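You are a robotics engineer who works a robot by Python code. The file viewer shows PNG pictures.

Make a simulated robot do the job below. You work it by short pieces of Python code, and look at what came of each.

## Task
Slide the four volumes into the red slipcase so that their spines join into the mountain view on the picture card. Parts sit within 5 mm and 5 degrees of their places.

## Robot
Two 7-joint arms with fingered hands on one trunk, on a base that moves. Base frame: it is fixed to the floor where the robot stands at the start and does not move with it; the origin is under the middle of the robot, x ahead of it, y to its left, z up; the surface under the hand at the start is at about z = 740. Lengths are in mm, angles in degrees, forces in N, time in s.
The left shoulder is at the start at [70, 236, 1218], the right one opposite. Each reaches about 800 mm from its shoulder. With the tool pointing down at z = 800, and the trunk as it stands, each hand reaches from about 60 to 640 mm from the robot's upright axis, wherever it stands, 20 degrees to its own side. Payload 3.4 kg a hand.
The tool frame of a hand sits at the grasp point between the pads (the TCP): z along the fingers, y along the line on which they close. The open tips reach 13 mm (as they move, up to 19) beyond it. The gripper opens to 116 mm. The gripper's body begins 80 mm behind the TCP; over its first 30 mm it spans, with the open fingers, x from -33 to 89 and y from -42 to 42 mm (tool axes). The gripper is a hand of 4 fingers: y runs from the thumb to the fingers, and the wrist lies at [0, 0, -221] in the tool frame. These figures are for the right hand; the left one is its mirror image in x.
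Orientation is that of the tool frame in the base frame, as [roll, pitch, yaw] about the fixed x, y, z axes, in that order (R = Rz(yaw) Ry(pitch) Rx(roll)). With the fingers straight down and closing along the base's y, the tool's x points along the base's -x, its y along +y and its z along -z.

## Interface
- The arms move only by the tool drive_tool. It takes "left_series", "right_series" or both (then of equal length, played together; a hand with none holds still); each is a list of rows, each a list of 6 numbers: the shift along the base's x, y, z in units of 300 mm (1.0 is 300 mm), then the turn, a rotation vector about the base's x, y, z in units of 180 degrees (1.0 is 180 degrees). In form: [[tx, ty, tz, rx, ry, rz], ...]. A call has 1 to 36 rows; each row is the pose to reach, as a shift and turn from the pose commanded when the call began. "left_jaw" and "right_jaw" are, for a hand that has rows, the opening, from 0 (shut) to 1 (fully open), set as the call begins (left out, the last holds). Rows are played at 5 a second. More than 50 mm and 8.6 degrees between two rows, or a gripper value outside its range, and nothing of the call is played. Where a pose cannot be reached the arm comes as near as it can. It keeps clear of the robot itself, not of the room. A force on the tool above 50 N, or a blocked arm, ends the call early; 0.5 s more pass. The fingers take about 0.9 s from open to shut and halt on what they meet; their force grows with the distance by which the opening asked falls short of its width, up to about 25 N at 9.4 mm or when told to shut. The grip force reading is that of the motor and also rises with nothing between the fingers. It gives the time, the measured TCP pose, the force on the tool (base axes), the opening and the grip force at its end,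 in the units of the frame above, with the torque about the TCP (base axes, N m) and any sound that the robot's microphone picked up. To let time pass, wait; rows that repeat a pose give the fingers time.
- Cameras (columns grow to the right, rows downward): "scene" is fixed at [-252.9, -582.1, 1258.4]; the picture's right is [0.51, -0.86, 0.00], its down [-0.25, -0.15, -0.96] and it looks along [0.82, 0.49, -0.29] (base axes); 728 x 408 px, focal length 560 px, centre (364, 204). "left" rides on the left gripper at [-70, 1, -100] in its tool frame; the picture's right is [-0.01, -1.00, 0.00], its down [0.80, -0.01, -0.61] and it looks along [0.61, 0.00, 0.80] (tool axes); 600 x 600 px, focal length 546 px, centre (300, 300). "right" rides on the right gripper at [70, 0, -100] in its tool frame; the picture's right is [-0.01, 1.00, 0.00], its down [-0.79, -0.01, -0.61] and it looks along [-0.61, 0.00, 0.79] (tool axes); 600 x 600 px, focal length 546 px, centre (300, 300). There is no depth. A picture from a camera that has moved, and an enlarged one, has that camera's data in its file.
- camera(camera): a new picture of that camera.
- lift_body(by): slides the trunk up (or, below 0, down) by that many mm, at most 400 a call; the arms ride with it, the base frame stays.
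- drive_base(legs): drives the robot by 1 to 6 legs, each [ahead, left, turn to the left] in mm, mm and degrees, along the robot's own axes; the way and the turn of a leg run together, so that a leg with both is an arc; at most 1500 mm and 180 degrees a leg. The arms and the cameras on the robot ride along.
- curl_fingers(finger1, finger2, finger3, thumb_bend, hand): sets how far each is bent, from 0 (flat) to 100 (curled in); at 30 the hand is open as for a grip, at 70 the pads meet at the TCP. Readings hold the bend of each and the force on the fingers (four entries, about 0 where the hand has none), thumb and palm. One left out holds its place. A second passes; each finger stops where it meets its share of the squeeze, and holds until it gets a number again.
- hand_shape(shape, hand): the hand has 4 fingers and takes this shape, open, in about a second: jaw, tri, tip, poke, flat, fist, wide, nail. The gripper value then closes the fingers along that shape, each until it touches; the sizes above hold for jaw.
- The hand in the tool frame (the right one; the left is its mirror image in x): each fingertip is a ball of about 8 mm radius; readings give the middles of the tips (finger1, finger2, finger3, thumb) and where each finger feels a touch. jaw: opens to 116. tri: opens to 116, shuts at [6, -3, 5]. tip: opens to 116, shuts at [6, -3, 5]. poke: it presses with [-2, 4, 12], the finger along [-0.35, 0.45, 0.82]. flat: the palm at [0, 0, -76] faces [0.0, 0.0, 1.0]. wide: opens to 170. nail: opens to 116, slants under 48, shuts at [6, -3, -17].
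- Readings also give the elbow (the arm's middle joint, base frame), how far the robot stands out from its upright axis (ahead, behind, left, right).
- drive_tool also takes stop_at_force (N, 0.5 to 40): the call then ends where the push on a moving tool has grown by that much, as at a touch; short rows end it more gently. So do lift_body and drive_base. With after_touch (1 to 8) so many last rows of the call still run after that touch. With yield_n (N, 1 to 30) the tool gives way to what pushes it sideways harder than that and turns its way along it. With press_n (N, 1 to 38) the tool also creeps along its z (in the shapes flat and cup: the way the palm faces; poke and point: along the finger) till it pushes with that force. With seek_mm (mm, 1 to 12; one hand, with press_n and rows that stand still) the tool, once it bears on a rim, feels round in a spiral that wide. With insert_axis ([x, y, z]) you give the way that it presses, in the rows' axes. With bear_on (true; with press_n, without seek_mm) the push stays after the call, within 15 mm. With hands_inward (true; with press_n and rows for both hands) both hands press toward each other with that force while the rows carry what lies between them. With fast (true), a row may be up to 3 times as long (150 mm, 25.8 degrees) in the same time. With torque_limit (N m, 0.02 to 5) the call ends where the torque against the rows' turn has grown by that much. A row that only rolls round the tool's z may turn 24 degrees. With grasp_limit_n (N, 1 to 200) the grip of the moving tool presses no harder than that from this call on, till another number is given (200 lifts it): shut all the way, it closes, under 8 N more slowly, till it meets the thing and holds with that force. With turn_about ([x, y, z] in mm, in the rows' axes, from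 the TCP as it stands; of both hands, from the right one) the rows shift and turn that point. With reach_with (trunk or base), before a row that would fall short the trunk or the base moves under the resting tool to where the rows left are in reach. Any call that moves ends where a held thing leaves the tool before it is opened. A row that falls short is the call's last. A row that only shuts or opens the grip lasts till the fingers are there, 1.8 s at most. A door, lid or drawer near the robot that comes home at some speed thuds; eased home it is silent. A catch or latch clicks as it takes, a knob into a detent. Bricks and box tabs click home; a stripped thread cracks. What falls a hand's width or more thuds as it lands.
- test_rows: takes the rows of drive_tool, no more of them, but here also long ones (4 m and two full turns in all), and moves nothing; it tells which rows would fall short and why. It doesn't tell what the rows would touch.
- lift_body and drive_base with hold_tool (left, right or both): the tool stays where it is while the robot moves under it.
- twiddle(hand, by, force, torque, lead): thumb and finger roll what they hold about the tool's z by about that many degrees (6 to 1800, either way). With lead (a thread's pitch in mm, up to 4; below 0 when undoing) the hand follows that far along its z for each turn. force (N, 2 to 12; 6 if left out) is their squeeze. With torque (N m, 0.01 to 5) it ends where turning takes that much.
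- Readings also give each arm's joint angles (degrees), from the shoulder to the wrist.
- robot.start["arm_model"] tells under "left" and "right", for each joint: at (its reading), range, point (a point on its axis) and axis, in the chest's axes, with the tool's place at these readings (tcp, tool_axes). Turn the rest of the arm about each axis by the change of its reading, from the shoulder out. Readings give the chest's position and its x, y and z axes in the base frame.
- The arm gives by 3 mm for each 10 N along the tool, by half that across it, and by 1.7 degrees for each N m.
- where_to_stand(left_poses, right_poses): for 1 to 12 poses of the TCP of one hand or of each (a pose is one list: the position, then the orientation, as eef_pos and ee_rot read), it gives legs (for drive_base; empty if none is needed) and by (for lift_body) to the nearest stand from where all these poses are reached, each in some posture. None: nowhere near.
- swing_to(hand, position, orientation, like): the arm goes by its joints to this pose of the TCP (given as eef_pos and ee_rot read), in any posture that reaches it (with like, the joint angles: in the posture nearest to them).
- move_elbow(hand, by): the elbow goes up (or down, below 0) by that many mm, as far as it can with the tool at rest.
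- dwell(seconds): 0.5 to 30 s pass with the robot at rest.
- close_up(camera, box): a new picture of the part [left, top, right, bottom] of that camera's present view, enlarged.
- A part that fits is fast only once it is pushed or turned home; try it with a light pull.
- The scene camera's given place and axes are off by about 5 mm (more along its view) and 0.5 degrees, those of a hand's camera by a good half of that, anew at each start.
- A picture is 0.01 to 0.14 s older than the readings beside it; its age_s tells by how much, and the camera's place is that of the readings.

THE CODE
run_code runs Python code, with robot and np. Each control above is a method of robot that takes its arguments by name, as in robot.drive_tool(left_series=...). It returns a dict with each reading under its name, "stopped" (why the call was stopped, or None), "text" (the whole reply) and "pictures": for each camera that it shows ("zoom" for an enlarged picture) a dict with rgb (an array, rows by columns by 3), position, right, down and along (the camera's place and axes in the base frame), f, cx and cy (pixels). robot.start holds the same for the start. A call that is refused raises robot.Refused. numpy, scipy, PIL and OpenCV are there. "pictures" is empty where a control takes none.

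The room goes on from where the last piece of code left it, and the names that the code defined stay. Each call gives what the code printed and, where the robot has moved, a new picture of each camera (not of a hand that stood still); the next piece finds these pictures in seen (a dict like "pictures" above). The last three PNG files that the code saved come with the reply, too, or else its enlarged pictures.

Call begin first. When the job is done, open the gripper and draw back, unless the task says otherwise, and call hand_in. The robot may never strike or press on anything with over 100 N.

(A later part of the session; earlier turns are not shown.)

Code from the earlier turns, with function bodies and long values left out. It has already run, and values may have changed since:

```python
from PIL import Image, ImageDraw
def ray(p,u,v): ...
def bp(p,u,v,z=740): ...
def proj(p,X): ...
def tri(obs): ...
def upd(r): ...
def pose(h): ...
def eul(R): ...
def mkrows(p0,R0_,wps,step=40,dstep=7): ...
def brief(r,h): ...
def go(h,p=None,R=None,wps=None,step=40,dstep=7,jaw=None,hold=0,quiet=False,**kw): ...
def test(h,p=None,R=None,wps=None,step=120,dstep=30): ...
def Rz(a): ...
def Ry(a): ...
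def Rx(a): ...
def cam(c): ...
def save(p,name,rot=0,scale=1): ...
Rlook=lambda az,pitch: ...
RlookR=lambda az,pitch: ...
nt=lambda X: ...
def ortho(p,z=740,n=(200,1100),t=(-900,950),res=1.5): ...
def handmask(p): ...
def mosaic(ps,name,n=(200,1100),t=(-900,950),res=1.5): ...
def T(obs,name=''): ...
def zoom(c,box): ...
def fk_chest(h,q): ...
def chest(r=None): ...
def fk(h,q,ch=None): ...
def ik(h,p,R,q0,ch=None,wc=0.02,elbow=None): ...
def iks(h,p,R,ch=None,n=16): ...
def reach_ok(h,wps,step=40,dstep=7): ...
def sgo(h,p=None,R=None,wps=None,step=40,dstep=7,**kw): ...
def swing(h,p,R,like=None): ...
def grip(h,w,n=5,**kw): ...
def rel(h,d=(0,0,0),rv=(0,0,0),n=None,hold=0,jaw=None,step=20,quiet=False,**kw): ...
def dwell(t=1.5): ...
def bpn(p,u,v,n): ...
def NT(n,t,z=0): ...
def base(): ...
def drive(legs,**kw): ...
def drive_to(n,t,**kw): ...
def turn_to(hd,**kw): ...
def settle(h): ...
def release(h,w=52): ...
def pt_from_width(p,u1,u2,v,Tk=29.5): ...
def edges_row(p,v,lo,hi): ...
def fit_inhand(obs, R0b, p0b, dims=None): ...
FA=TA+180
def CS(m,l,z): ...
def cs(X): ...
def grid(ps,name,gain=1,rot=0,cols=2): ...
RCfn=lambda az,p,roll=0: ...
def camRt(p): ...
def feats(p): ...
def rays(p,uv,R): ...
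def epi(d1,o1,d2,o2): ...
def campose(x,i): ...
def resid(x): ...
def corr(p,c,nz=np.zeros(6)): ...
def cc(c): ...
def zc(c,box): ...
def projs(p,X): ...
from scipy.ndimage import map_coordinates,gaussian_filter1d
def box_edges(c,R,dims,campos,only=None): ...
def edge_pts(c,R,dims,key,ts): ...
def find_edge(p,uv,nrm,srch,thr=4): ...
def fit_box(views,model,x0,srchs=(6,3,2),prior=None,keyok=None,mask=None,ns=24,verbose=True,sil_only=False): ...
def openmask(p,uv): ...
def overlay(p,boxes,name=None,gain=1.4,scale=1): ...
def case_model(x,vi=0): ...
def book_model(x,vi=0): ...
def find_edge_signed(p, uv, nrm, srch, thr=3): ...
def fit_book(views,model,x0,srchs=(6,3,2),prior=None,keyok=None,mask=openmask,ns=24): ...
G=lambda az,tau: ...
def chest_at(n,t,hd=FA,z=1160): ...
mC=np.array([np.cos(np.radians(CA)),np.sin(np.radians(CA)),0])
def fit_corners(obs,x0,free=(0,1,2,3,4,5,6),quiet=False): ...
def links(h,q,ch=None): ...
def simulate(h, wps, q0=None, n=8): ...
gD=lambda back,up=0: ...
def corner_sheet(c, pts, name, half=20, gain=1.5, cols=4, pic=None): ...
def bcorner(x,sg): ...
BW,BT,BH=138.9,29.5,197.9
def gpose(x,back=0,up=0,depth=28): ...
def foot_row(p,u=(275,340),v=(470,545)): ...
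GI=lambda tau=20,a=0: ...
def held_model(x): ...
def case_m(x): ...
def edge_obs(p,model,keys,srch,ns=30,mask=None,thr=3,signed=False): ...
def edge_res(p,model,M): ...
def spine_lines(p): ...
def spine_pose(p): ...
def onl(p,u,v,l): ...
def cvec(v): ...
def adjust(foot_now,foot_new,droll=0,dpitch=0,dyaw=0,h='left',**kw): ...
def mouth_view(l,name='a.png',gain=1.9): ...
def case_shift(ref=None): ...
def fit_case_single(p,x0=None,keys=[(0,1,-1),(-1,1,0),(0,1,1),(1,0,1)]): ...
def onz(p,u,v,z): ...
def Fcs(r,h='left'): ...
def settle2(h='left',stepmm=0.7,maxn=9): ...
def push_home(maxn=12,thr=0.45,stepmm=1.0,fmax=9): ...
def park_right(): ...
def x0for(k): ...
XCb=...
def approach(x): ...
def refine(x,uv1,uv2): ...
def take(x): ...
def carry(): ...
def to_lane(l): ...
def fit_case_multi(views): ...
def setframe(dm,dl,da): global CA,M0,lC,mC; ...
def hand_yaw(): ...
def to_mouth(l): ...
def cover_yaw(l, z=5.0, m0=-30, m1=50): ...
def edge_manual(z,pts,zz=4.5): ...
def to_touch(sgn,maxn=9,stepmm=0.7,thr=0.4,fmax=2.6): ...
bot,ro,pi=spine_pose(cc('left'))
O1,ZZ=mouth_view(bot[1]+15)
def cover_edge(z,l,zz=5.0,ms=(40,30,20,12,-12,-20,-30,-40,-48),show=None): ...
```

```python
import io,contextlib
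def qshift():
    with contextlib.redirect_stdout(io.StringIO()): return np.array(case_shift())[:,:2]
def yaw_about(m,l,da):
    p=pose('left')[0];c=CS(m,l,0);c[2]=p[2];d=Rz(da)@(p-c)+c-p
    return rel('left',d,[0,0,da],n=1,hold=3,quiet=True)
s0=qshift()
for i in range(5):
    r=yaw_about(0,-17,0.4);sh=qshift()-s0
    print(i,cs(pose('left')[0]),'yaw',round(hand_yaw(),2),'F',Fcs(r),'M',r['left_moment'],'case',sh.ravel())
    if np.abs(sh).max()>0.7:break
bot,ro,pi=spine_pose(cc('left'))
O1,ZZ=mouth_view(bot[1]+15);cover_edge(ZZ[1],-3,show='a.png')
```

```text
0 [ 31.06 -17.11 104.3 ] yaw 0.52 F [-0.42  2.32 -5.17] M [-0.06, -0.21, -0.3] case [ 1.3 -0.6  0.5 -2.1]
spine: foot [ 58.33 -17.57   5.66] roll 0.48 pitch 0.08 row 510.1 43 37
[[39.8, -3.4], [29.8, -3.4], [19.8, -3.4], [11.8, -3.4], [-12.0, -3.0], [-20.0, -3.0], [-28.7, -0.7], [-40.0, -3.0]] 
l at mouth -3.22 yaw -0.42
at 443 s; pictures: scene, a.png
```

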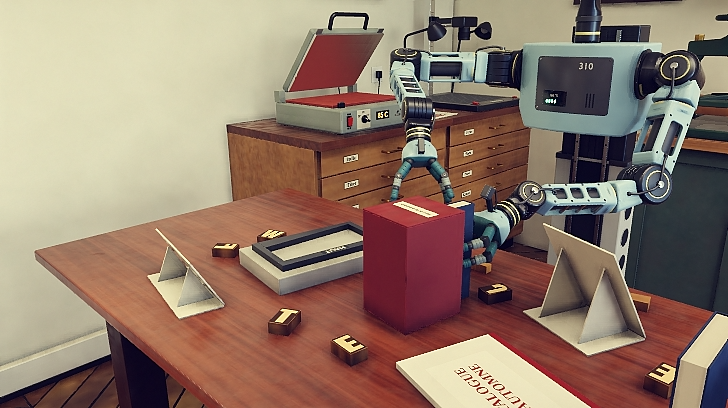

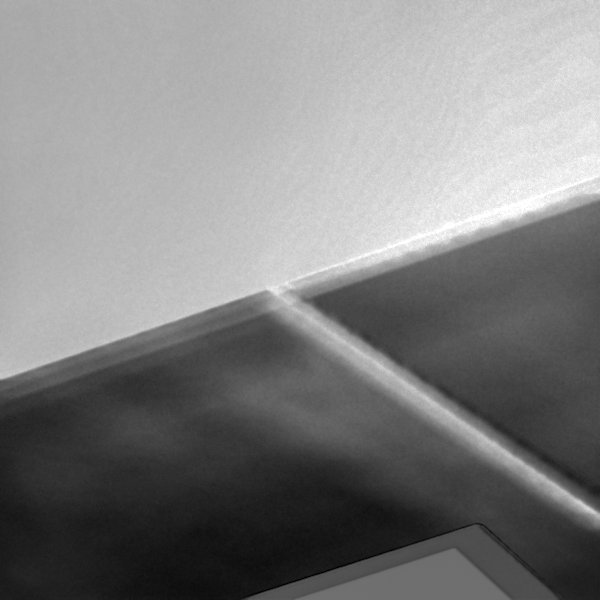

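```python
r=yaw_about(0,-17,-0.4);print(Fcs(r),r['left_moment'],qshift().ravel())
for i in range(4):
    r=rel('left',cvec([0,0.6,0]),n=1,hold=3,quiet=True);F=Fcs(r);print(cs(pose('left')[0]),F,r['left_moment'],qshift().ravel())
    if F[1]<1.0:break
settle2()
grip('left',32,n=3);grip('left',44,n=3)
r=rel('left',cvec([62,0,0]),step=8,hold=1,stop_at_force=3)
case_shift();save(cc('right'),'b.png',180)
```

```text
[ 0.12  2.54 -6.34] [-0.11, -0.25, -0.21] [ 0.5 -0.5 -0.  -1.9]
[ 30.95 -16.83 104.7 ] [ 0.47  2.37 -6.3 ] [-0.14, -0.23, -0.21] [ 0.2 -0.3 -0.3 -0.7]
[ 30.87 -16.65 104.4 ] [ 0.49  2.14 -5.66] [-0.14, -0.22, -0.19] [-0.1 -0.1 -0.4 -0.6]
[ 31.04 -17.56 105.9 ] [ 0.05  1.32 -5.98] [-0.14, -0.23, -0.17] [-0.3 -0.3 -0.4 -0.6]
[ 30.98 -17.69 105.5 ] [-0.22  1.02 -5.36] [-0.12, -0.17, -0.1] [-0.3 -0.4 -0.4 -0.6]
  settle [ 32.08 -15.92 103.7 ] [-0.08  0.95 -5.5 ] [-0.11, -0.2, -0.08]
  settle [ 31.32 -15.92 103.9 ] [ 0.25  0.52 -5.82] [-0.12, -0.2, -0.06]
  settle [ 30.33 -15.9  101.4 ] [-0.13  0.13 -5.88] [-0.1, -0.2, 0.0]
  settle [ 30.33 -15.9  101.4 ] [ 0.03 -0.12 -5.61] [-0.09, -0.19, -0.01]
  settle [ 32.23 -14.99 101.7 ] [-0.33 -0.22 -5.  ] [-0.09, -0.19, 0.04]
  settle [ 32.51 -15.41 101.5 ] [ 0.14  0.44 -1.91] [-0.01, -0.1, -0.03]
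  settle [ 32.34 -15.26 101.5 ] [ 0.52  0.46 -0.3 ] [-0.03, -0.09, 0.01]
left t 457.6 stop None pos [721.8, -217.4, 842.5] rot [-178.9, 72.3, -21.4] F [-0.7, 0.4, 0.0] M [0.01, 0.03, 0.01] w 29.8 g 0.0 J [25.6, 1.9, -34.5, 72.7, -30.5, -30.3, 139.4] elb [1139.1, -509.3, 920.2]
  fingers [0.2, 0.0, 0.0, 0.0, 0.1, 0.0] [[-18.3, 22.8, 4.3], [19.0, 23.2, 4.9], [18.8, -22.4, 4.8], [-17.6, -22.6, 5.2]]
left t 458.9 stop None pos [721.8, -217.5, 842.5] rot [-178.9, 72.5, -21.6] F [0.4, -0.1, -0.4] M [0.0, 0.01, -0.03] w 43.1 g 0.1 J [25.6, 1.9, -34.5, 72.7, -30.5, -30.3, 139.4] elb [1139.1, -509.3, 920.2]
  fingers [0.1, 0.0, 0.0, 0.0, 0.0, 0.1] [[-19.0, 28.3, 3.6], [19.4, 29.6, 5.6], [18.6, -30.3, 4.9], [-18.0, -30.3, 4.6]]
left t 462.3 stop None pos [778.7, -240.3, 840.6] rot [-178.9, 72.5, -21.6] F [0.1, 0.4, 0.3] M [0.02, 0.01, -0.02] w 43.1 g 0.0 J [14.0, 7.2, -35.2, 89.8, -31.5, -35.3, 138.2] elb [1181.2, -545.8, 896.8]
case shift (m,l) at label ends [[-0.3, -0.4, 0.89], [-0.3, -0.7, 0.92]]
at 462 s; pictures: scene, left, b.png
```

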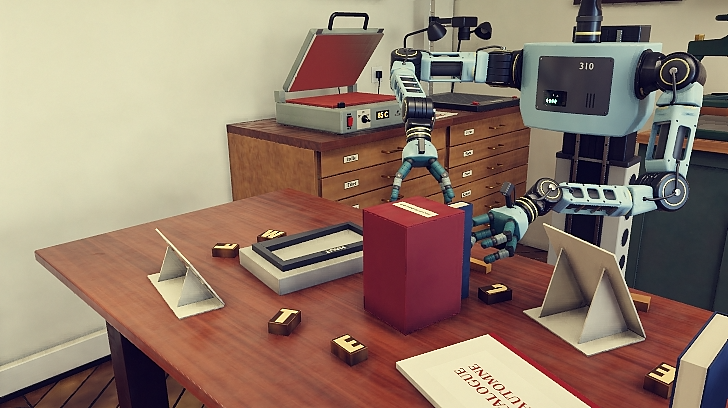

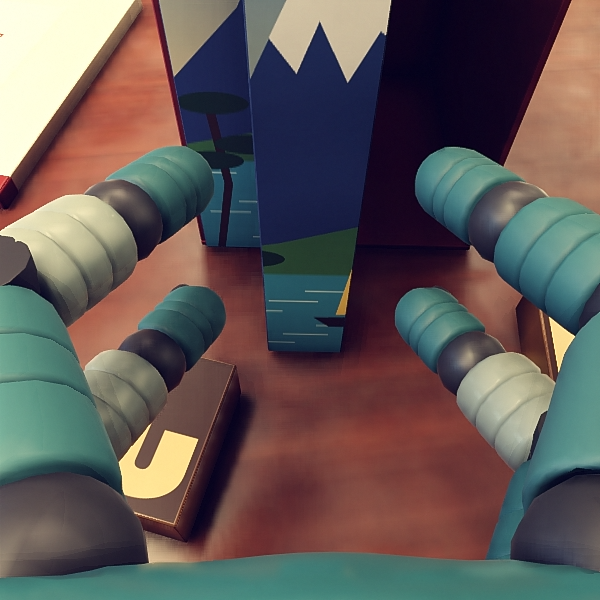

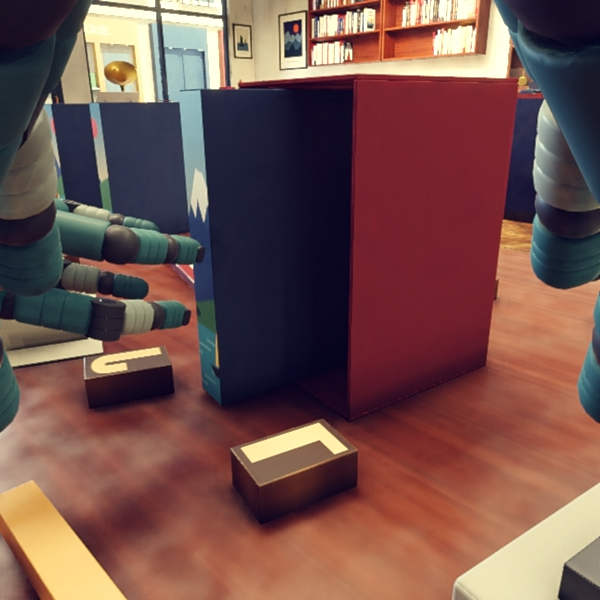

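```python
def push_in(lc,m_end=27):
    grip('left',7,n=4)
    p=cs(pose('left')[0])
    rel('left',cvec([0,lc-p[1],70-p[2]]),[0,0,0.3-hand_yaw()],step=10,hold=2)
    p=cs(pose('left')[0])
    r=rel('left',cvec([m_end-p[0],-1,0]),step=3,hold=3,stop_at_force=6);print(Fcs(r),cs(pose('left')[0]),qshift().ravel())
def push_home(maxn=10,thr=0.35,stepmm=0.8,fmax=4.5):
    s0=qshift()
    for i in range(maxn):
        r=rel('left',cvec([-stepmm,0,0]),n=1,hold=3,quiet=True)
        sh=qshift()-s0;F=Fcs(r);print(i,'tcp',cs(pose('left')[0]),'F',F,sh.ravel())
        if sh[:,0].mean()<-thr or F[0]>fmax: break
push_in(-15,32)
save(cc('right'),'b.png',180)
```

```text
left t 464.1 stop None pos [778.7, -240.3, 840.3] rot [-178.9, 72.5, -21.5] F [0.0, 0.1, 1.0] M [0.02, 0.01, 0.0] w 6.2 g 0.1 J [14.0, 7.2, -35.2, 89.8, -31.5, -35.2, 138.2] elb [1181.2, -545.8, 896.8]
  fingers [0.0, 0.1, 0.0, 0.0, 0.0, 0.1] [[-18.6, 10.2, 5.2], [18.9, 10.3, 4.8], [18.5, -11.1, 4.0], [-18.1, -12.2, 4.2]]
left t 465.4 stop None pos [777.2, -238.9, 810.7] rot [-178.9, 72.4, -22.1] F [0.1, 0.7, -0.9] M [0.01, -0.01, 0.0] w 6.4 g 0.1 J [12.8, 4.9, -33.6, 83.9, -36.9, -29.5, 141.3] elb [1191.4, -538.8, 894.3]
left t 470.4 stop None pos [724.3, -216.6, 810.4] rot [-178.9, 72.5, -22.2] F [2.2, -0.2, 1.1] M [0.03, 0.04, -0.02] w 6.9 g 0.0 J [23.9, -1.0, -31.3, 66.4, -38.2, -23.8, 143.2] elb [1148.8, -497.6, 919.8]
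[2.54 0.44 0.59] [ 33.98 -15.54  70.4 ] [-0.4 -2.2 -0.4 -2. ]
at 470 s; pictures: scene, left, b.png
```

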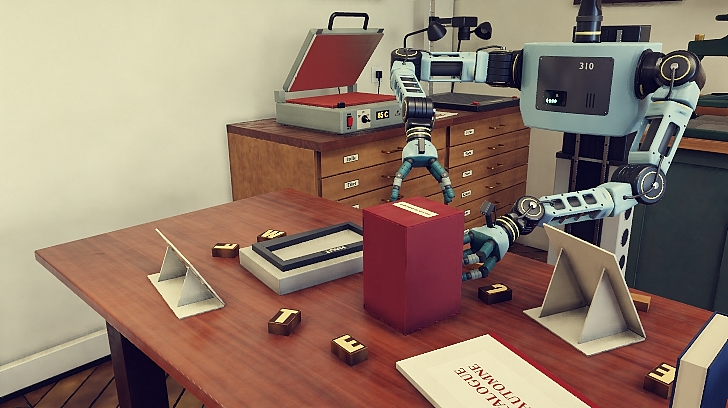

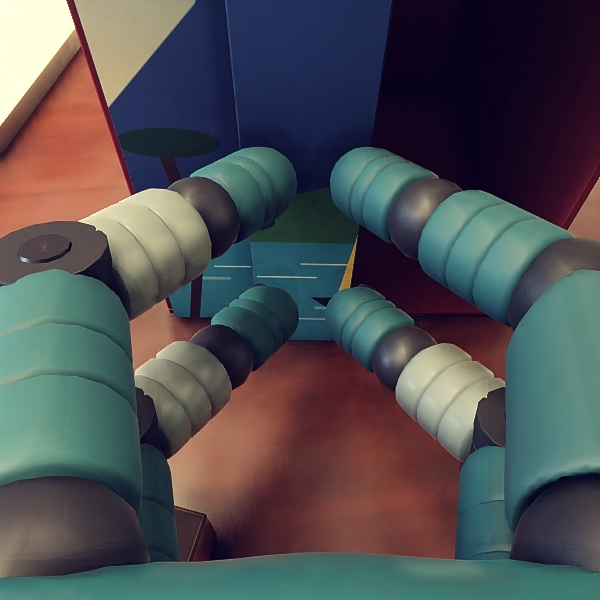

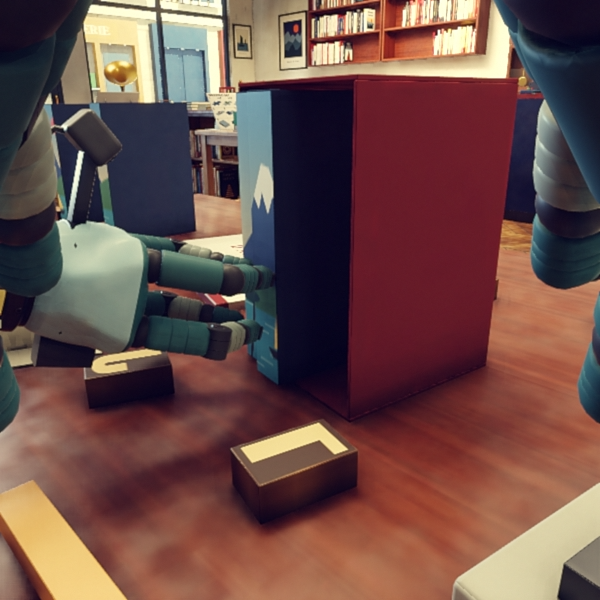

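```python
r=rel('left',cvec([-8,0,0]),step=2,hold=3,stop_at_force=3);print(Fcs(r),cs(pose('left')[0]),qshift().ravel())
push_home()
r=rel('left',cvec([45,0,0]),step=10,hold=1)
O1,ZZ=mouth_view(-5)
def look_in(l=35):
    sgo('left',CS(100,l,150),GI(12),step=15,jaw=1.0,hold=3)
    p=cc('left');u,v=projs(p,CS(-45,0,5));z=zc('left',[u-135,v-135,u+135,v+135]);grid([z],'b.png',2.6);return p,z
Lk3,zk3=look_in(30)
```

```text
left t 472.0 stop None pos [717.4, -213.9, 810.4] rot [-178.9, 72.5, -22.2] F [1.6, -0.3, 0.3] M [0.03, 0.07, -0.01] w 5.4 g 0.2 J [25.5, -2.1, -30.7, 63.5, -38.9, -22.8, 143.6] elb [1144.8, -494.5, 921.5]
[ 1.86  0.09 -0.17] [ 26.58 -15.76  70.4 ] [-0.5 -2.1 -0.7 -1.8]
0 tcp [ 25.89 -15.94  70.6 ] F [ 2.7  -0.17  0.26] [-0.1  0.1  0.   0. ]
1 tcp [ 25.32 -15.86  70.7 ] F [ 3.21  0.18 -0.15] [-0.2  0.2 -0.1  0.1]
2 tcp [ 25.32 -15.86  70.7 ] F [ 4.    0.33 -0.59] [-0.2  0.2 -0.1  0.1]
3 tcp [ 24.16 -15.7   69.2 ] F [5.41 0.59 0.3 ] [-0.6  0.1 -0.4 -0.1]
left t 477.1 stop None pos [755.3, -230.0, 809.8] rot [-178.9, 72.2, -22.0] F [-0.8, -0.8, 0.2] M [0.0, -0.03, -0.01] w 7.3 g 0.2 J [17.7, 3.0, -33.5, 77.0, -36.7, -27.7, 142.5] elb [1173.1, -524.3, 903.2]
left t 479.2 stop None pos [801.9, -201.1, 889.5] rot [-179.7, 78.3, -22.7] F [-0.5, -0.1, -0.4] M [0.02, -0.01, -0.02] w 114.2 g 0.1 J [12.0, 0.8, -36.4, 93.8, -41.1, -36.8, 138.8] elb [1198.6, -520.2, 894.8]
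at 479 s; pictures: scene, left, a.png, b.png
```

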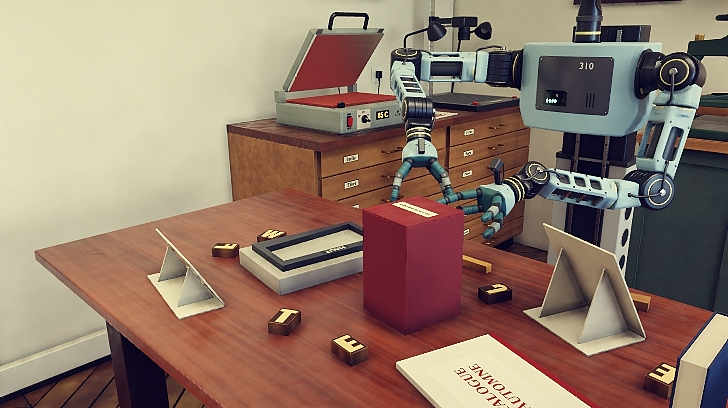

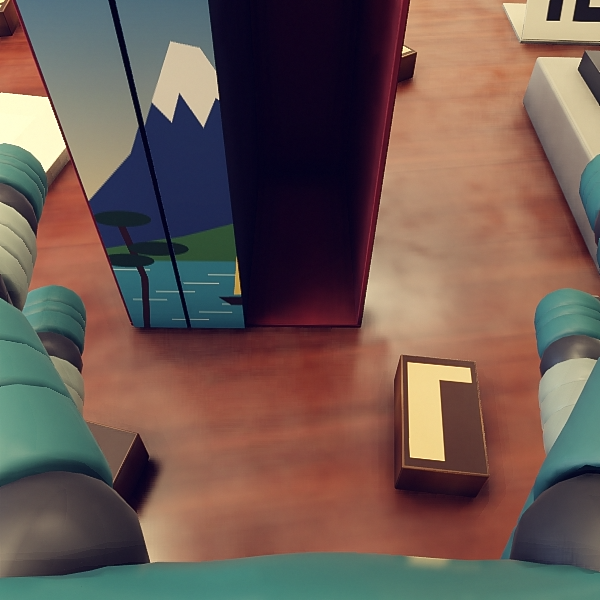

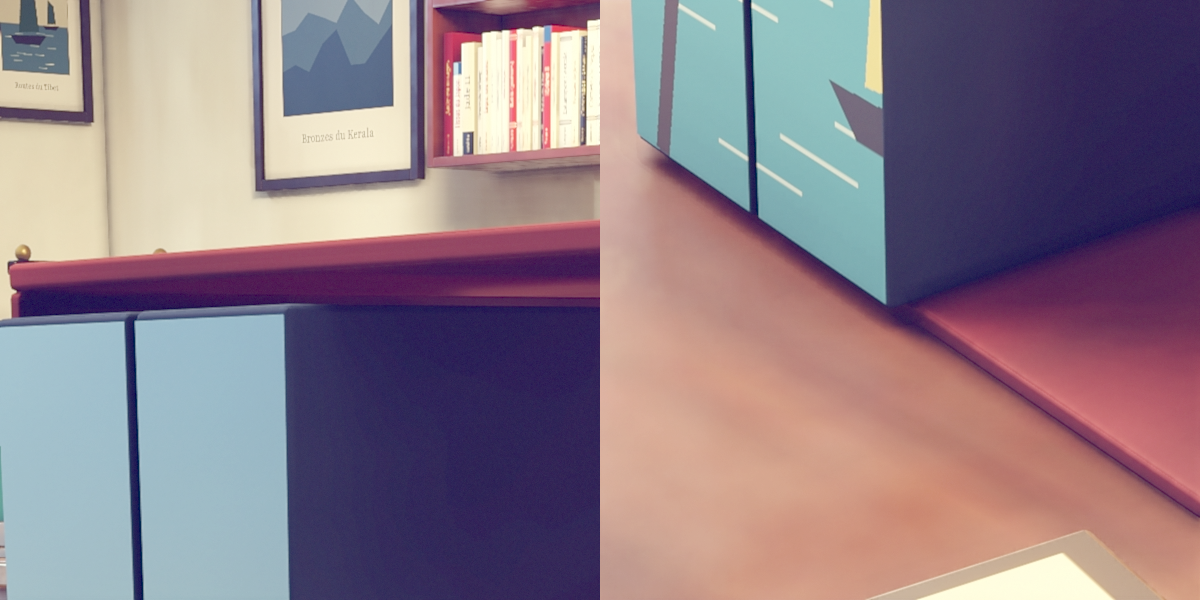

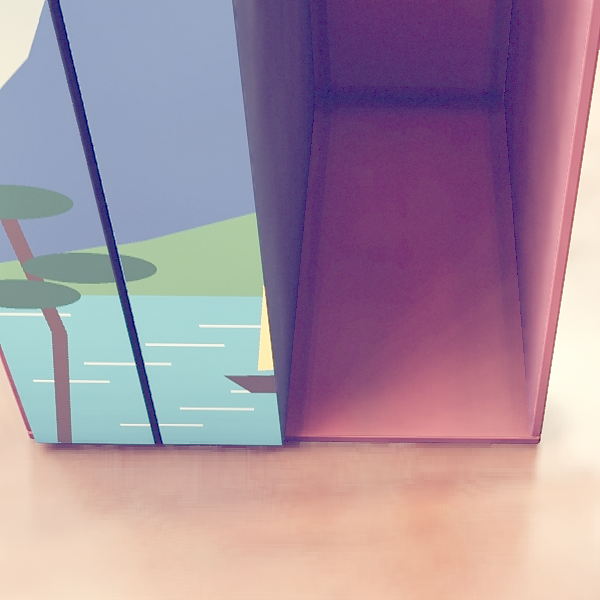

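```python
for nm,uv in[('D left',(35,442)),('D right',(155,444)),('B left',(162,444)),('B right',(283,444)),('B back',(315,102)),('back right',(505,104)),('wall inner',(532,436)),('wall outer',(541,436))]: print(nm,onz(zk3,*uv,3.5))
park_right()
sgo('left',wps=[(CS(130,0,200),GI(15)),(NT(880,-100,1060),G(FA,25))],step=30)
drive_to(1410,-480);drive_to(1335,-500)
print(nt(pose('left')[0]))
approach(XCb)
```

```text
D left [  2.14 -62.95   3.5 ]
D right [  2.5  -33.43   3.5 ]
B left [  2.49 -31.71   3.5 ]
B right [ 2.24 -2.01  3.5 ]
B back [-135.69   -1.26    3.5 ]
back right [-135.38   59.48    3.5 ]
wall inner [-0.78 59.4   3.5 ]
wall outer [-0.8  61.63  3.5 ]
right t 482.6 stop None pos [1071.5, 21.7, 1129.2] rot [-179.9, 10.1, 25.4] F [0.6, 0.4, 0.1] M [0.02, 0.02, 0.0] w 114.3 g 0.1 J [128.3, 71.7, -95.8, 116.1, -66.7, 101.8, 99.6] elb [1351.3, 175.9, 1223.7]
left t 484.8 stop None pos [828.7, -311.3, 1061.0] rot [-179.5, 65.1, -13.7] F [-0.2, -0.8, 0.0] M [0.0, 0.0, 0.01] w 114.2 g 0.0 J [25.4, 4.4, -27.8, 126.8, -13.2, -88.6, 114.5] elb [1136.6, -522.1, 920.9]
drive stop None [1248.2 -812.6  166.7] nt [1409. -482.    0.] out [582.0, 263.0, 309.0, 556.0] FL [0.6, -0.1, 0.2] FR [0.3, -0.5, 0.2]
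drive stop None [1168.8 -816.2  166.7] nt [1333. -505.    0.] out [583.0, 263.0, 310.0, 555.0] FL [0.2, -0.8, -0.2] FR [0.0, 0.4, 0.6]
[ 779. -618. 1061.]
[ 19.  13. -16. 106.  -4. -56. 112.] 0.0 36 elbow [1155. -796.  914.] wrist [ 894. -708. 1044.]
[ 16.   7. -14.  83. -13. -30. 115.] 0.0 30 elbow [1165. -767.  905.] wrist [ 866. -709.  917.]
[ 36.   2. -13.  54. -14. -21. 115.] 0.0 25 elbow [1086. -749.  952.] wrist [ 786. -709.  917.]
left t 492.9 stop None pos [464.2, -849.8, 841.6] rot [179.7, 69.9, -14.4] F [0.7, -0.3, -0.7] M [-0.03, 0.0, -0.01] w 51.5 g 0.0 J [16.6, 9.5, -16.8, 84.3, -14.3, -31.3, 119.5] elb [939.3, -1042.0, 908.4]
at 493 s; pictures: scene, right, left
```

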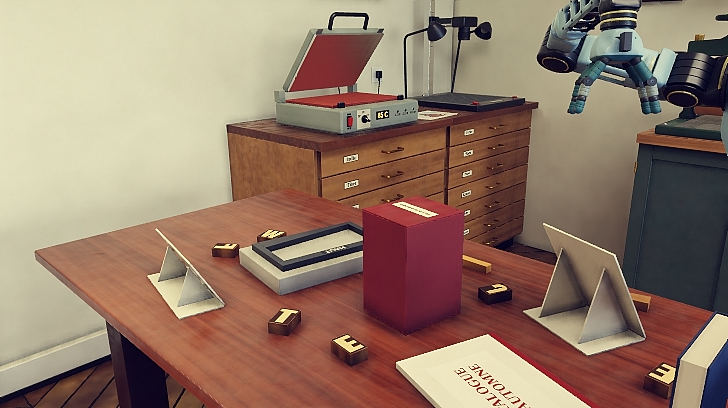

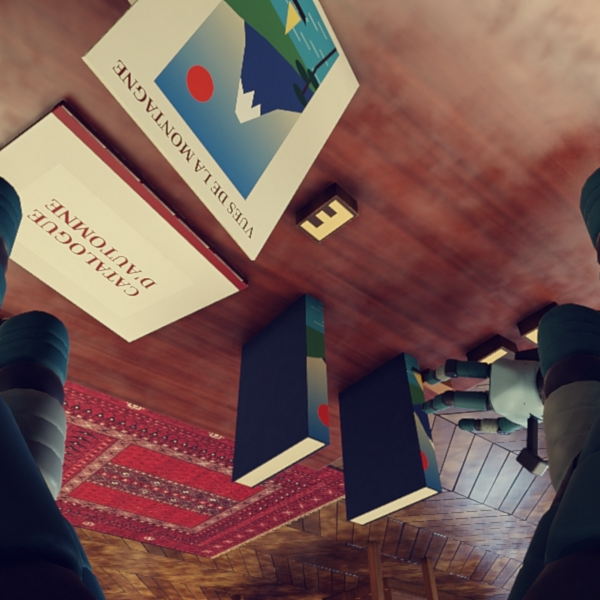

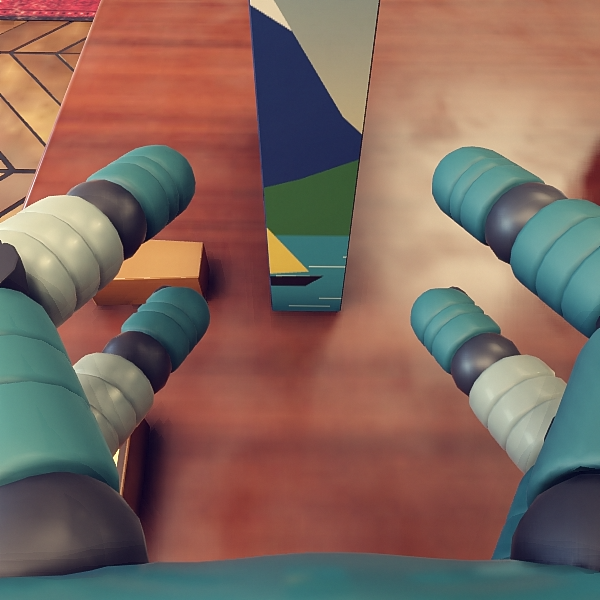

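```python
XCb=refine(XCb,(272,311),(340.5,311))
take(XCb)
carry()
```

```text
foot by width [ 607. -708.  743.] by table [ 606. -708.  740.] expected [ 606. -709.  740.]
left t 496.8 stop None pos [386.9, -827.4, 841.9] rot [-179.5, 70.2, -13.6] F [-0.7, 0.0, 0.0] M [0.03, 0.01, -0.01] w 51.5 g 0.1 J [35.2, 3.7, -15.6, 55.8, -14.5, -21.4, 118.4] elb [867.5, -998.8, 953.2]
left t 499.1 stop None pos [386.2, -829.5, 842.2] rot [-179.6, 70.0, -13.5] F [-1.6, 0.3, -1.0] M [-0.06, -0.03, 0.05] w 27.2 g 24.9 J [35.3, 3.6, -15.5, 55.6, -14.7, -21.5, 118.4] elb [869.5, -997.0, 948.8]
  fingers [23.2, 22.8, 21.5, 0.0, 23.3, 0.0] [[-18.7, 20.3, 3.7], [19.3, 20.8, 4.5], [19.9, -19.4, 3.4], [-19.3, -19.3, 2.8]]
left t 501.7 stop None pos [386.8, -829.7, 886.1] rot [-179.6, 70.0, -13.6] F [-0.5, 0.0, -6.0] M [-0.06, -0.23, 0.0] w 27.2 g 24.9 J [35.3, 7.1, -18.7, 65.5, -8.8, -30.3, 116.8] elb [869.8, -1012.9, 950.6]
left t 504.6 stop None pos [532.5, -864.7, 916.7] rot [-179.6, 69.9, -13.7] F [0.5, 0.5, -5.3] M [-0.05, -0.19, 0.0] w 27.2 g 24.7 J [6.5, 15.0, -16.3, 112.5, -10.0, -48.3, 117.0] elb [974.2, -1077.5, 895.1]
foot row 509.28770677911126 514.9193452025331
chest [1165.8, -815.4, 1307.4] [ 727. -708. 1066.] elbow [1210. -809. 1047.]
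drive stop None [1271.3 -846.7  166.8] nt [1440. -509.    0.] out [633.0, 263.0, 365.0, 554.0] FL [-1.4, 0.5, -5.5] FR [0.1, 0.5, -0.4]
drive stop None [1399.7 -334.6  166.9] nt [1439.   19.    0.] out [633.0, 263.0, 365.0, 554.0] FL [0.7, -0.5, -4.9] FR [0.0, 0.1, -0.4]
[ 835. -182. 1065.] [ 135.93 -151.28  325.4 ] row 516.5389850281937
at 513 s; pictures: scene, right, left
```

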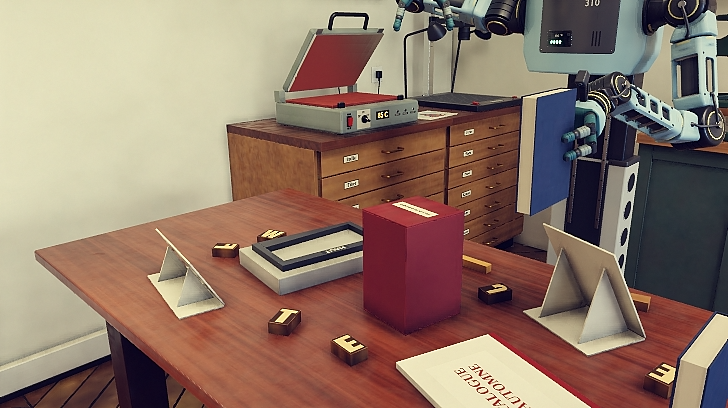

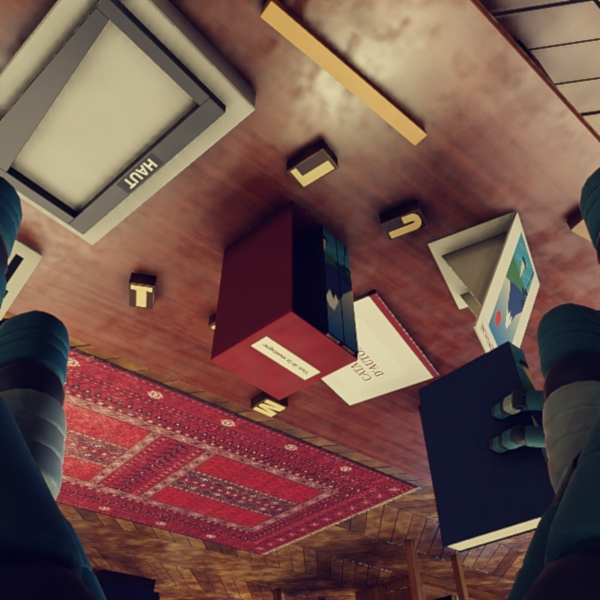

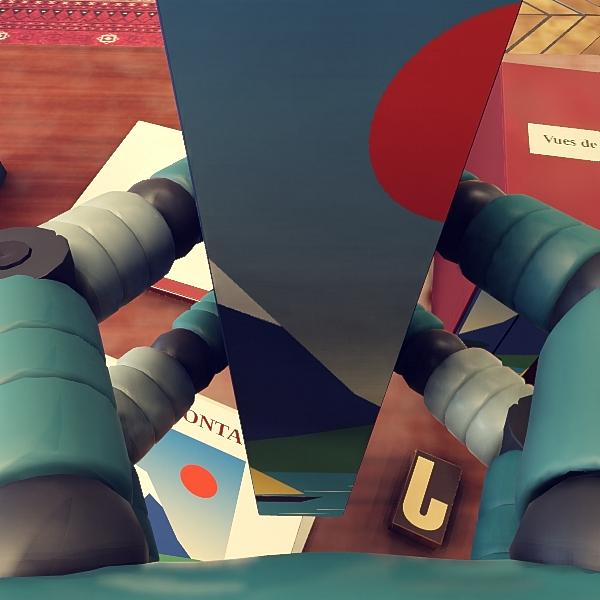

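```python
setframe(-0.8,-1.6,0)
Rtop=to_lane(26)
Lc=cc('left');bot,ro,pi=spine_pose(Lc)
def show_lines(p,name):
    (a,_),(b,_)=spine_lines(p);im=Image.fromarray(((np.asarray(p['rgb'])/255.)**(1/1.5)*255).astype(np.uint8)).resize((1200,1200));d=ImageDraw.Draw(im)
    for k in(a,b):
        for v in range(0,520,8): u=np.polyval(k,v)*2;d.ellipse([u-1.5,2*v-1.5,u+.5,2*v+.5],fill=(0,255,0))
    vf=foot_row(p)*2;d.line([(480,vf),(500,vf)],fill=(0,255,0));im.crop((200,0,1100,1100)).save(name)
show_lines(Lc,'a.png')
```

```text
frame [ 697.75 -190.16  740.  ] -23.03548115802369
left t 516.0 stop None pos [859.5, -232.3, 1062.8] rot [-179.7, 71.0, -23.2] F [0.4, 0.2, -5.6] M [-0.12, -0.18, -0.01] w 27.1 g 24.6 J [2.2, 1.5, -34.0, 113.6, -28.6, -49.7, 120.0] elb [1244.7, -525.7, 1037.3]
chest [1398.9, -329.1, 1159.1] [164.83  26.25 173.6 ]
right t 522.0 stop None pos [904.0, -56.9, 888.4] rot [-179.9, 33.1, 31.6] F [-0.3, 0.1, 0.0] M [0.01, 0.01, 0.01] w 114.3 g 0.0 J [94.4, 55.3, -109.7, 105.9, -97.2, 41.0, 98.7] elb [1260.1, 157.5, 1162.4]
spine: foot [196.81  22.47  70.4 ] roll -0.73 pitch -1.39 row 520.9 31 34
at 522 s; pictures: scene, right, left, a.png
```

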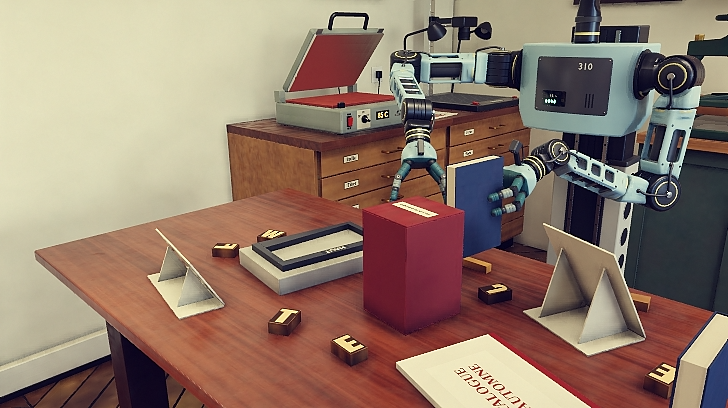

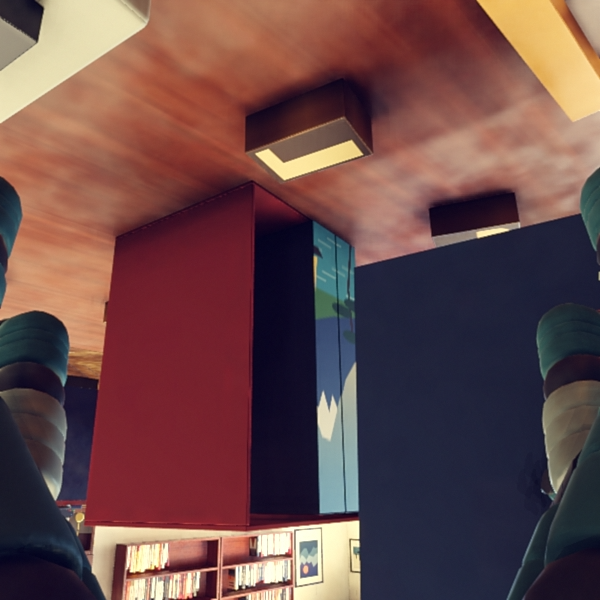

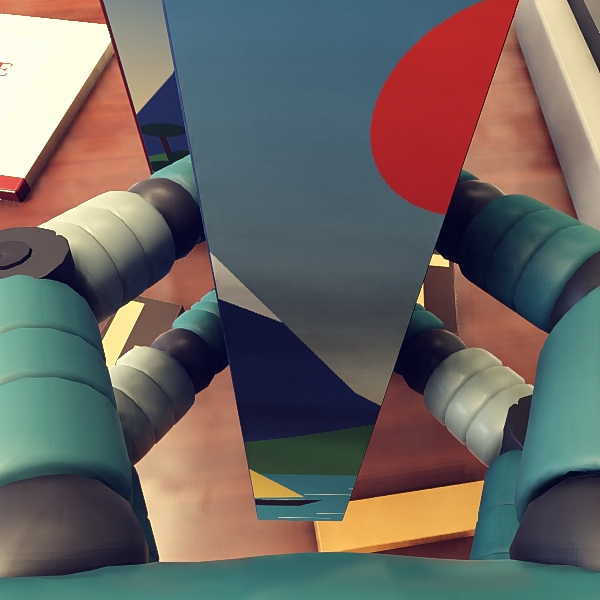

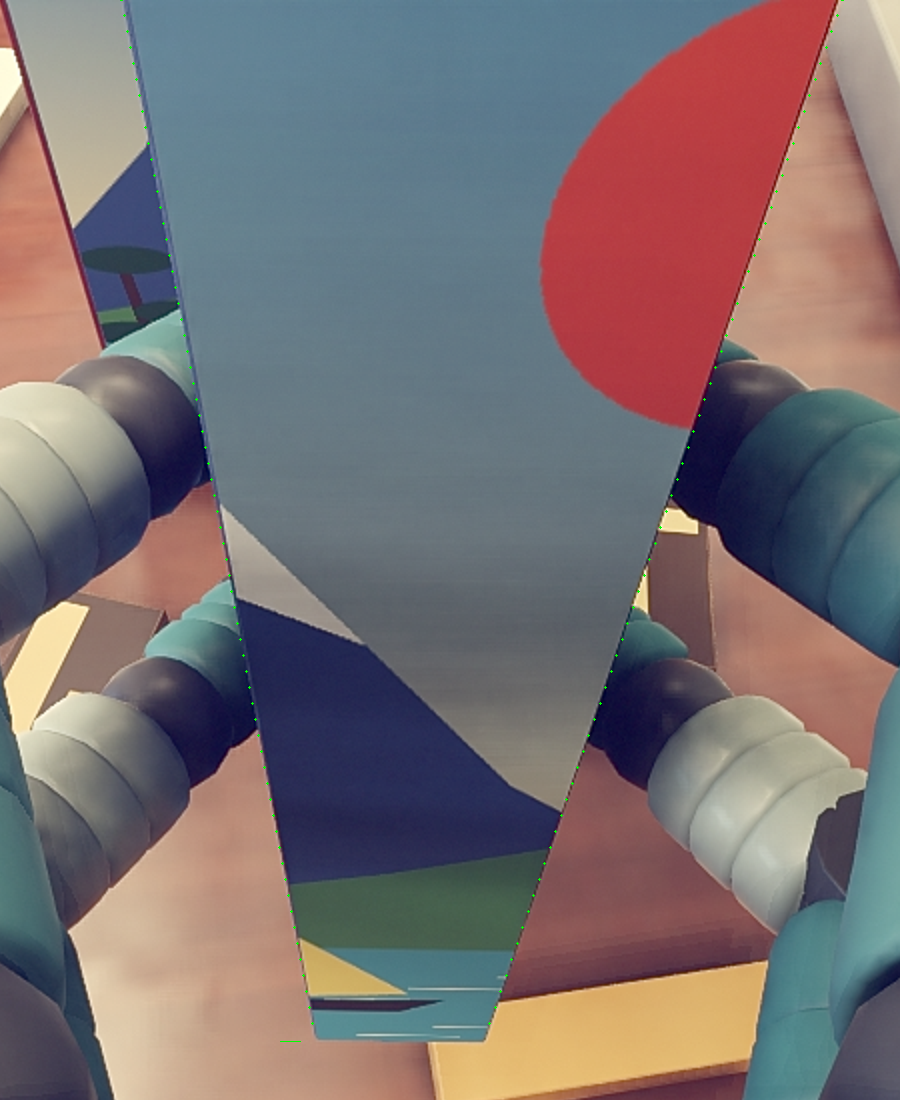

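```python
REF2=zoom('scene',[340,185,480,345])
bot,ro,pi=to_mouth(24)
O1,ZZ=mouth_view(bot[1]+15);save(O1,'b.png',180)
```

```text
spine: foot [196.79  22.46  70.34] roll -0.74 pitch -1.38 row 520.9 31 30
hand yaw -0.5481746894135995
left t 524.4 stop None pos [823.1, -215.9, 873.2] rot [-178.1, 72.3, -21.0] F [0.8, 0.4, -6.3] M [-0.12, -0.2, 0.01] w 26.8 g 24.8 J [5.7, -1.7, -31.3, 99.9, -32.2, -39.5, 124.8] elb [1233.8, -510.4, 887.7]
spine: foot [156.39  23.9   27.31] roll -0.03 pitch 0.22 row 521.4 29 32
left t 526.5 stop None pos [822.5, -216.2, 854.9] rot [-178.1, 72.3, -20.9] F [-1.3, -1.4, -4.9] M [-0.07, -0.2, -0.02] w 26.8 g 24.8 J [5.4, -2.0, -31.0, 96.3, -34.8, -36.1, 127.6] elb [1234.3, -512.2, 888.9]
spine: foot [152.92  25.56   7.41] roll 0.13 pitch 0.34 row 521.5 33 33
left t 528.7 stop None pos [815.7, -214.7, 852.3] rot [-178.1, 72.3, -20.9] F [0.1, 0.5, -5.3] M [-0.1, -0.19, -0.02] w 26.8 g 25.3 J [6.3, -2.3, -30.6, 94.7, -34.6, -35.5, 127.7] elb [1230.5, -507.9, 889.8]
spine: foot [147.99  22.37   5.04] roll -0.02 pitch 0.42 row 521.7 35 31
hand yaw 0.32536302317157606
at 529 s; pictures: scene, left, a.png, b.png
```

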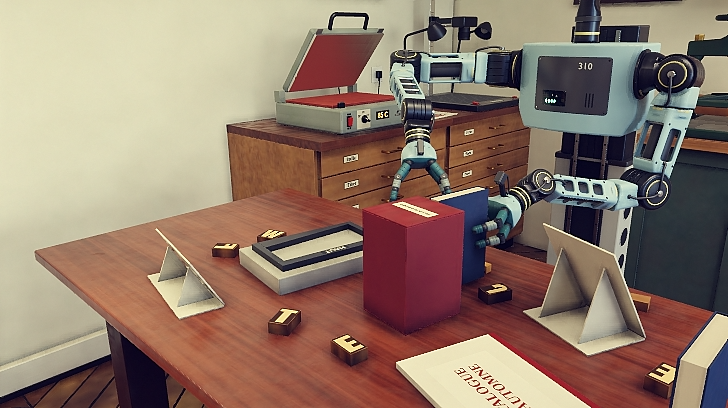

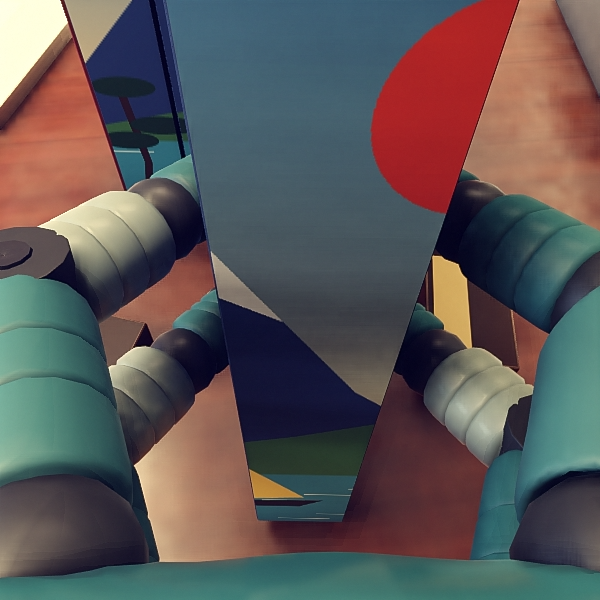

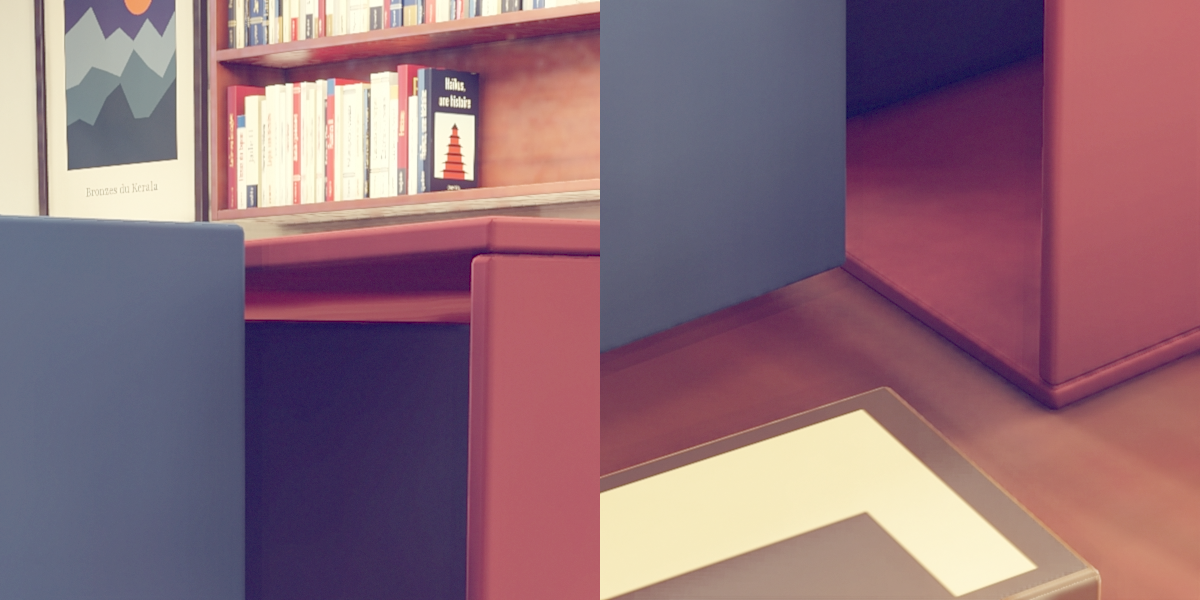

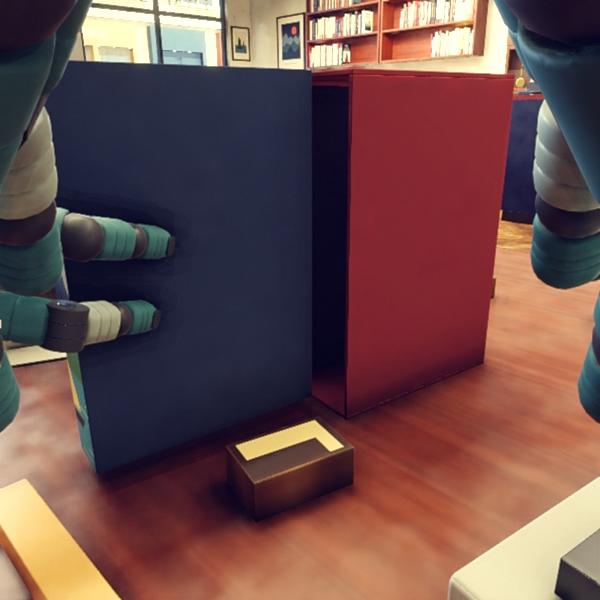

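```python
def obs_pitch(l):
    # top and front edges of the held book's right cover in the right camera
    p=cc('right');out=[]
    a=np.asarray(p['rgb']).astype(float);q=a[...,2]-a[...,0]
    def scan(X0,X1,dirv,n=14,rng=14):
        P=[]
        for t in np.linspace(0,1,n):
            X=X0+(X1-X0)*t;uv=projs(p,X);n_=projs(p,X+dirv)-uv;n_/=np.linalg.norm(n_);tg=np.array([-n_[1],n_[0]])
            ss=np.arange(-rng,rng,.25);pts=uv+ss[:,None,None]*n_+np.arange(-2,3)[None,:,None]*tg-.5
            pr=map_coordinates(q,[pts[...,1],pts[...,0]],order=1,mode='nearest').mean(1);g=-gaussian_filter1d(pr,3,order=1)
            P.append(onl(p,*(uv+ss[g.argmax()]*n_),l))
        return np.array(P)
    def rfit(x,y):
        w=np.ones(len(x))
        for _ in range(10):
            k=np.polyfit(x,y,1,w=w);e=y-np.polyval(k,x);w=1/np.sqrt(1+(e/.15)**2)
        return k,np.median(np.abs(e))
    mf=bot[0]-BW
    Tp=scan(CS(mf+8,l,204),CS(mf+105,l,204),np.array([0,0,1.]));k,e=rfit(Tp[:,0],Tp[:,2])
    print('top edge: z at front %.2f pitch %.2f (res %.2f)'%(np.polyval(k,mf),-np.degrees(np.arctan(k[0])),e))
    Bt=scan(CS(mf+8,l,7),CS(mf+130,l,7),np.array([0,0,-1.]));k2,e=rfit(Bt[:,0],Bt[:,2])
    print('bottom edge: z at front %.2f pitch %.2f (res %.2f)'%(np.polyval(k2,mf),-np.degrees(np.arctan(k2[0])),e))
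    Fr=scan(CS(mf,l,15),CS(mf,l,195),-mC);k3,e=rfit(Fr[:,2],Fr[:,0])
    print('front edge: m %.2f pitch %.2f (res %.2f)'%(np.polyval(k3,100),np.degrees(np.arctan(k3[0])),e))
obs_pitch(38)
rel('left',cvec([-1.5,0,-4.3]),n=4,hold=3,stop_at_force=3)
bot,ro,pi=spine_pose(cc('left'));obs_pitch(38)
O1,ZZ=mouth_view(38)
```

```text
top edge: z at front 210.05 pitch 0.44 (res 0.10)
bottom edge: z at front 10.01 pitch -0.37 (res 0.16)
front edge: m 9.23 pitch -0.44 (res 0.23)
left t 530.8 stop None pos [814.4, -215.0, 848.1] rot [-178.0, 72.3, -20.8] F [-0.5, 0.2, -5.5] M [-0.11, -0.21, -0.03] w 26.8 g 25.3 J [6.5, -2.7, -30.3, 93.6, -35.2, -34.7, 128.2] elb [1232.9, -506.1, 891.4]
spine: foot [143.91  23.55  -1.28] roll 0.15 pitch 0.62 row 521.8 33 32
top edge: z at front 205.81 pitch -0.25 (res 0.22)
bottom edge: z at front -2.49 pitch -1.42 (res 0.53)
front edge: m 8.21 pitch -1.34 (res 0.92)
at 531 s; pictures: scene, left, a.png
```

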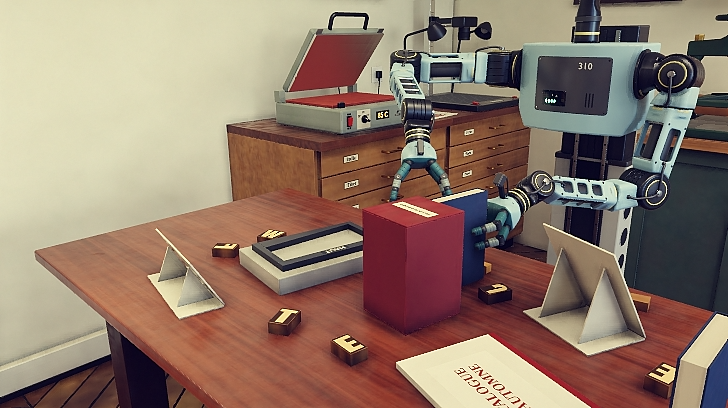

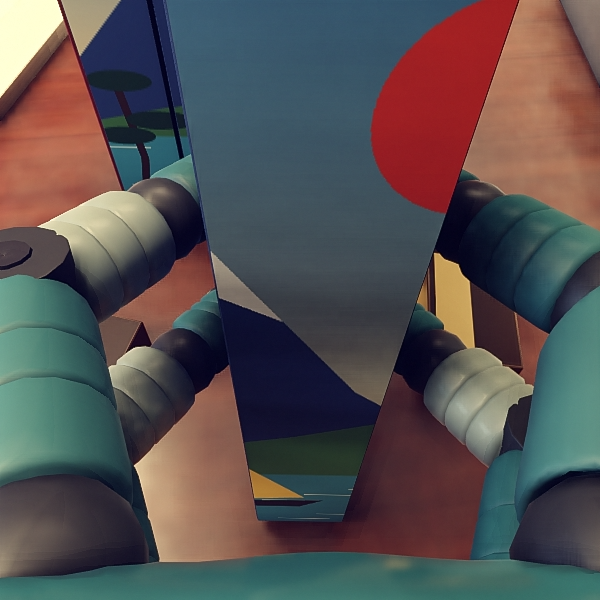

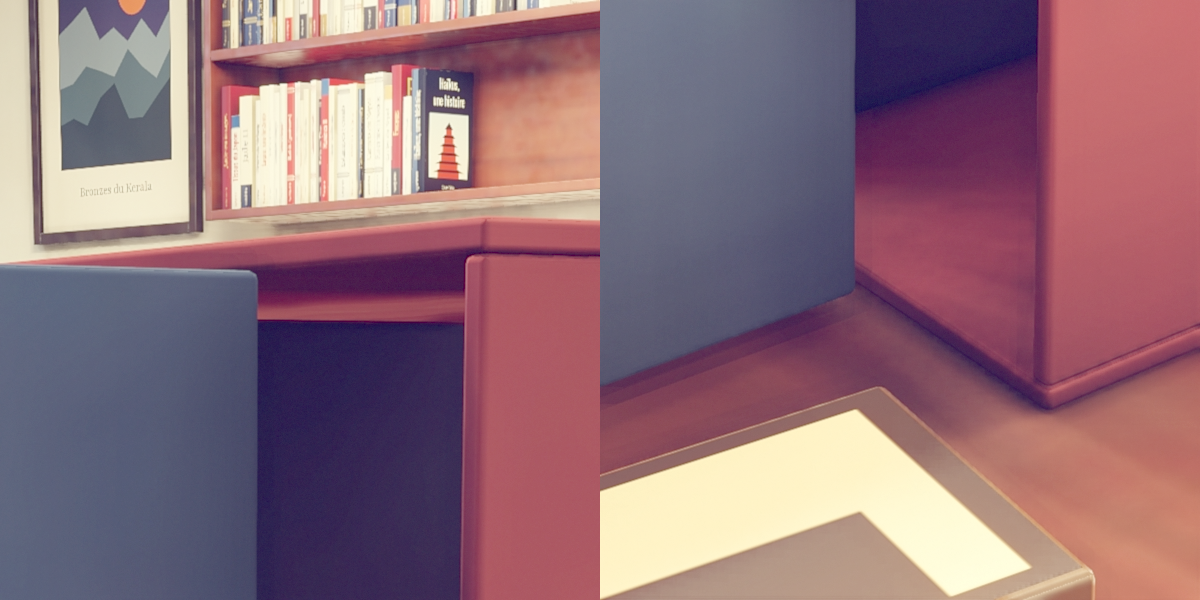

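```python
r=rel('left',cvec([-30,0,-0.2]),n=10,hold=3,stop_at_force=2.5);print(Fcs(r),qshift().ravel())
bot,ro,pi=spine_pose(cc('left'))
O1,ZZ=mouth_view(38)
```

```text
left t 534.0 stop None pos [785.5, -201.3, 848.0] rot [-178.0, 72.3, -20.8] F [-0.4, 0.1, -6.0] M [-0.06, -0.2, 0.0] w 26.8 g 24.7 J [12.6, -4.2, -29.7, 86.0, -34.5, -33.2, 129.4] elb [1206.6, -493.6, 897.0]
[ 0.05 -0.25 -5.6 ] [ 0.1  0.1 -0.1 -0.1]
spine: foot [109.57  24.98 -21.91] roll 0.98 pitch 2.89 row 522.1 13 29
at 534 s; pictures: scene, left, a.png
```

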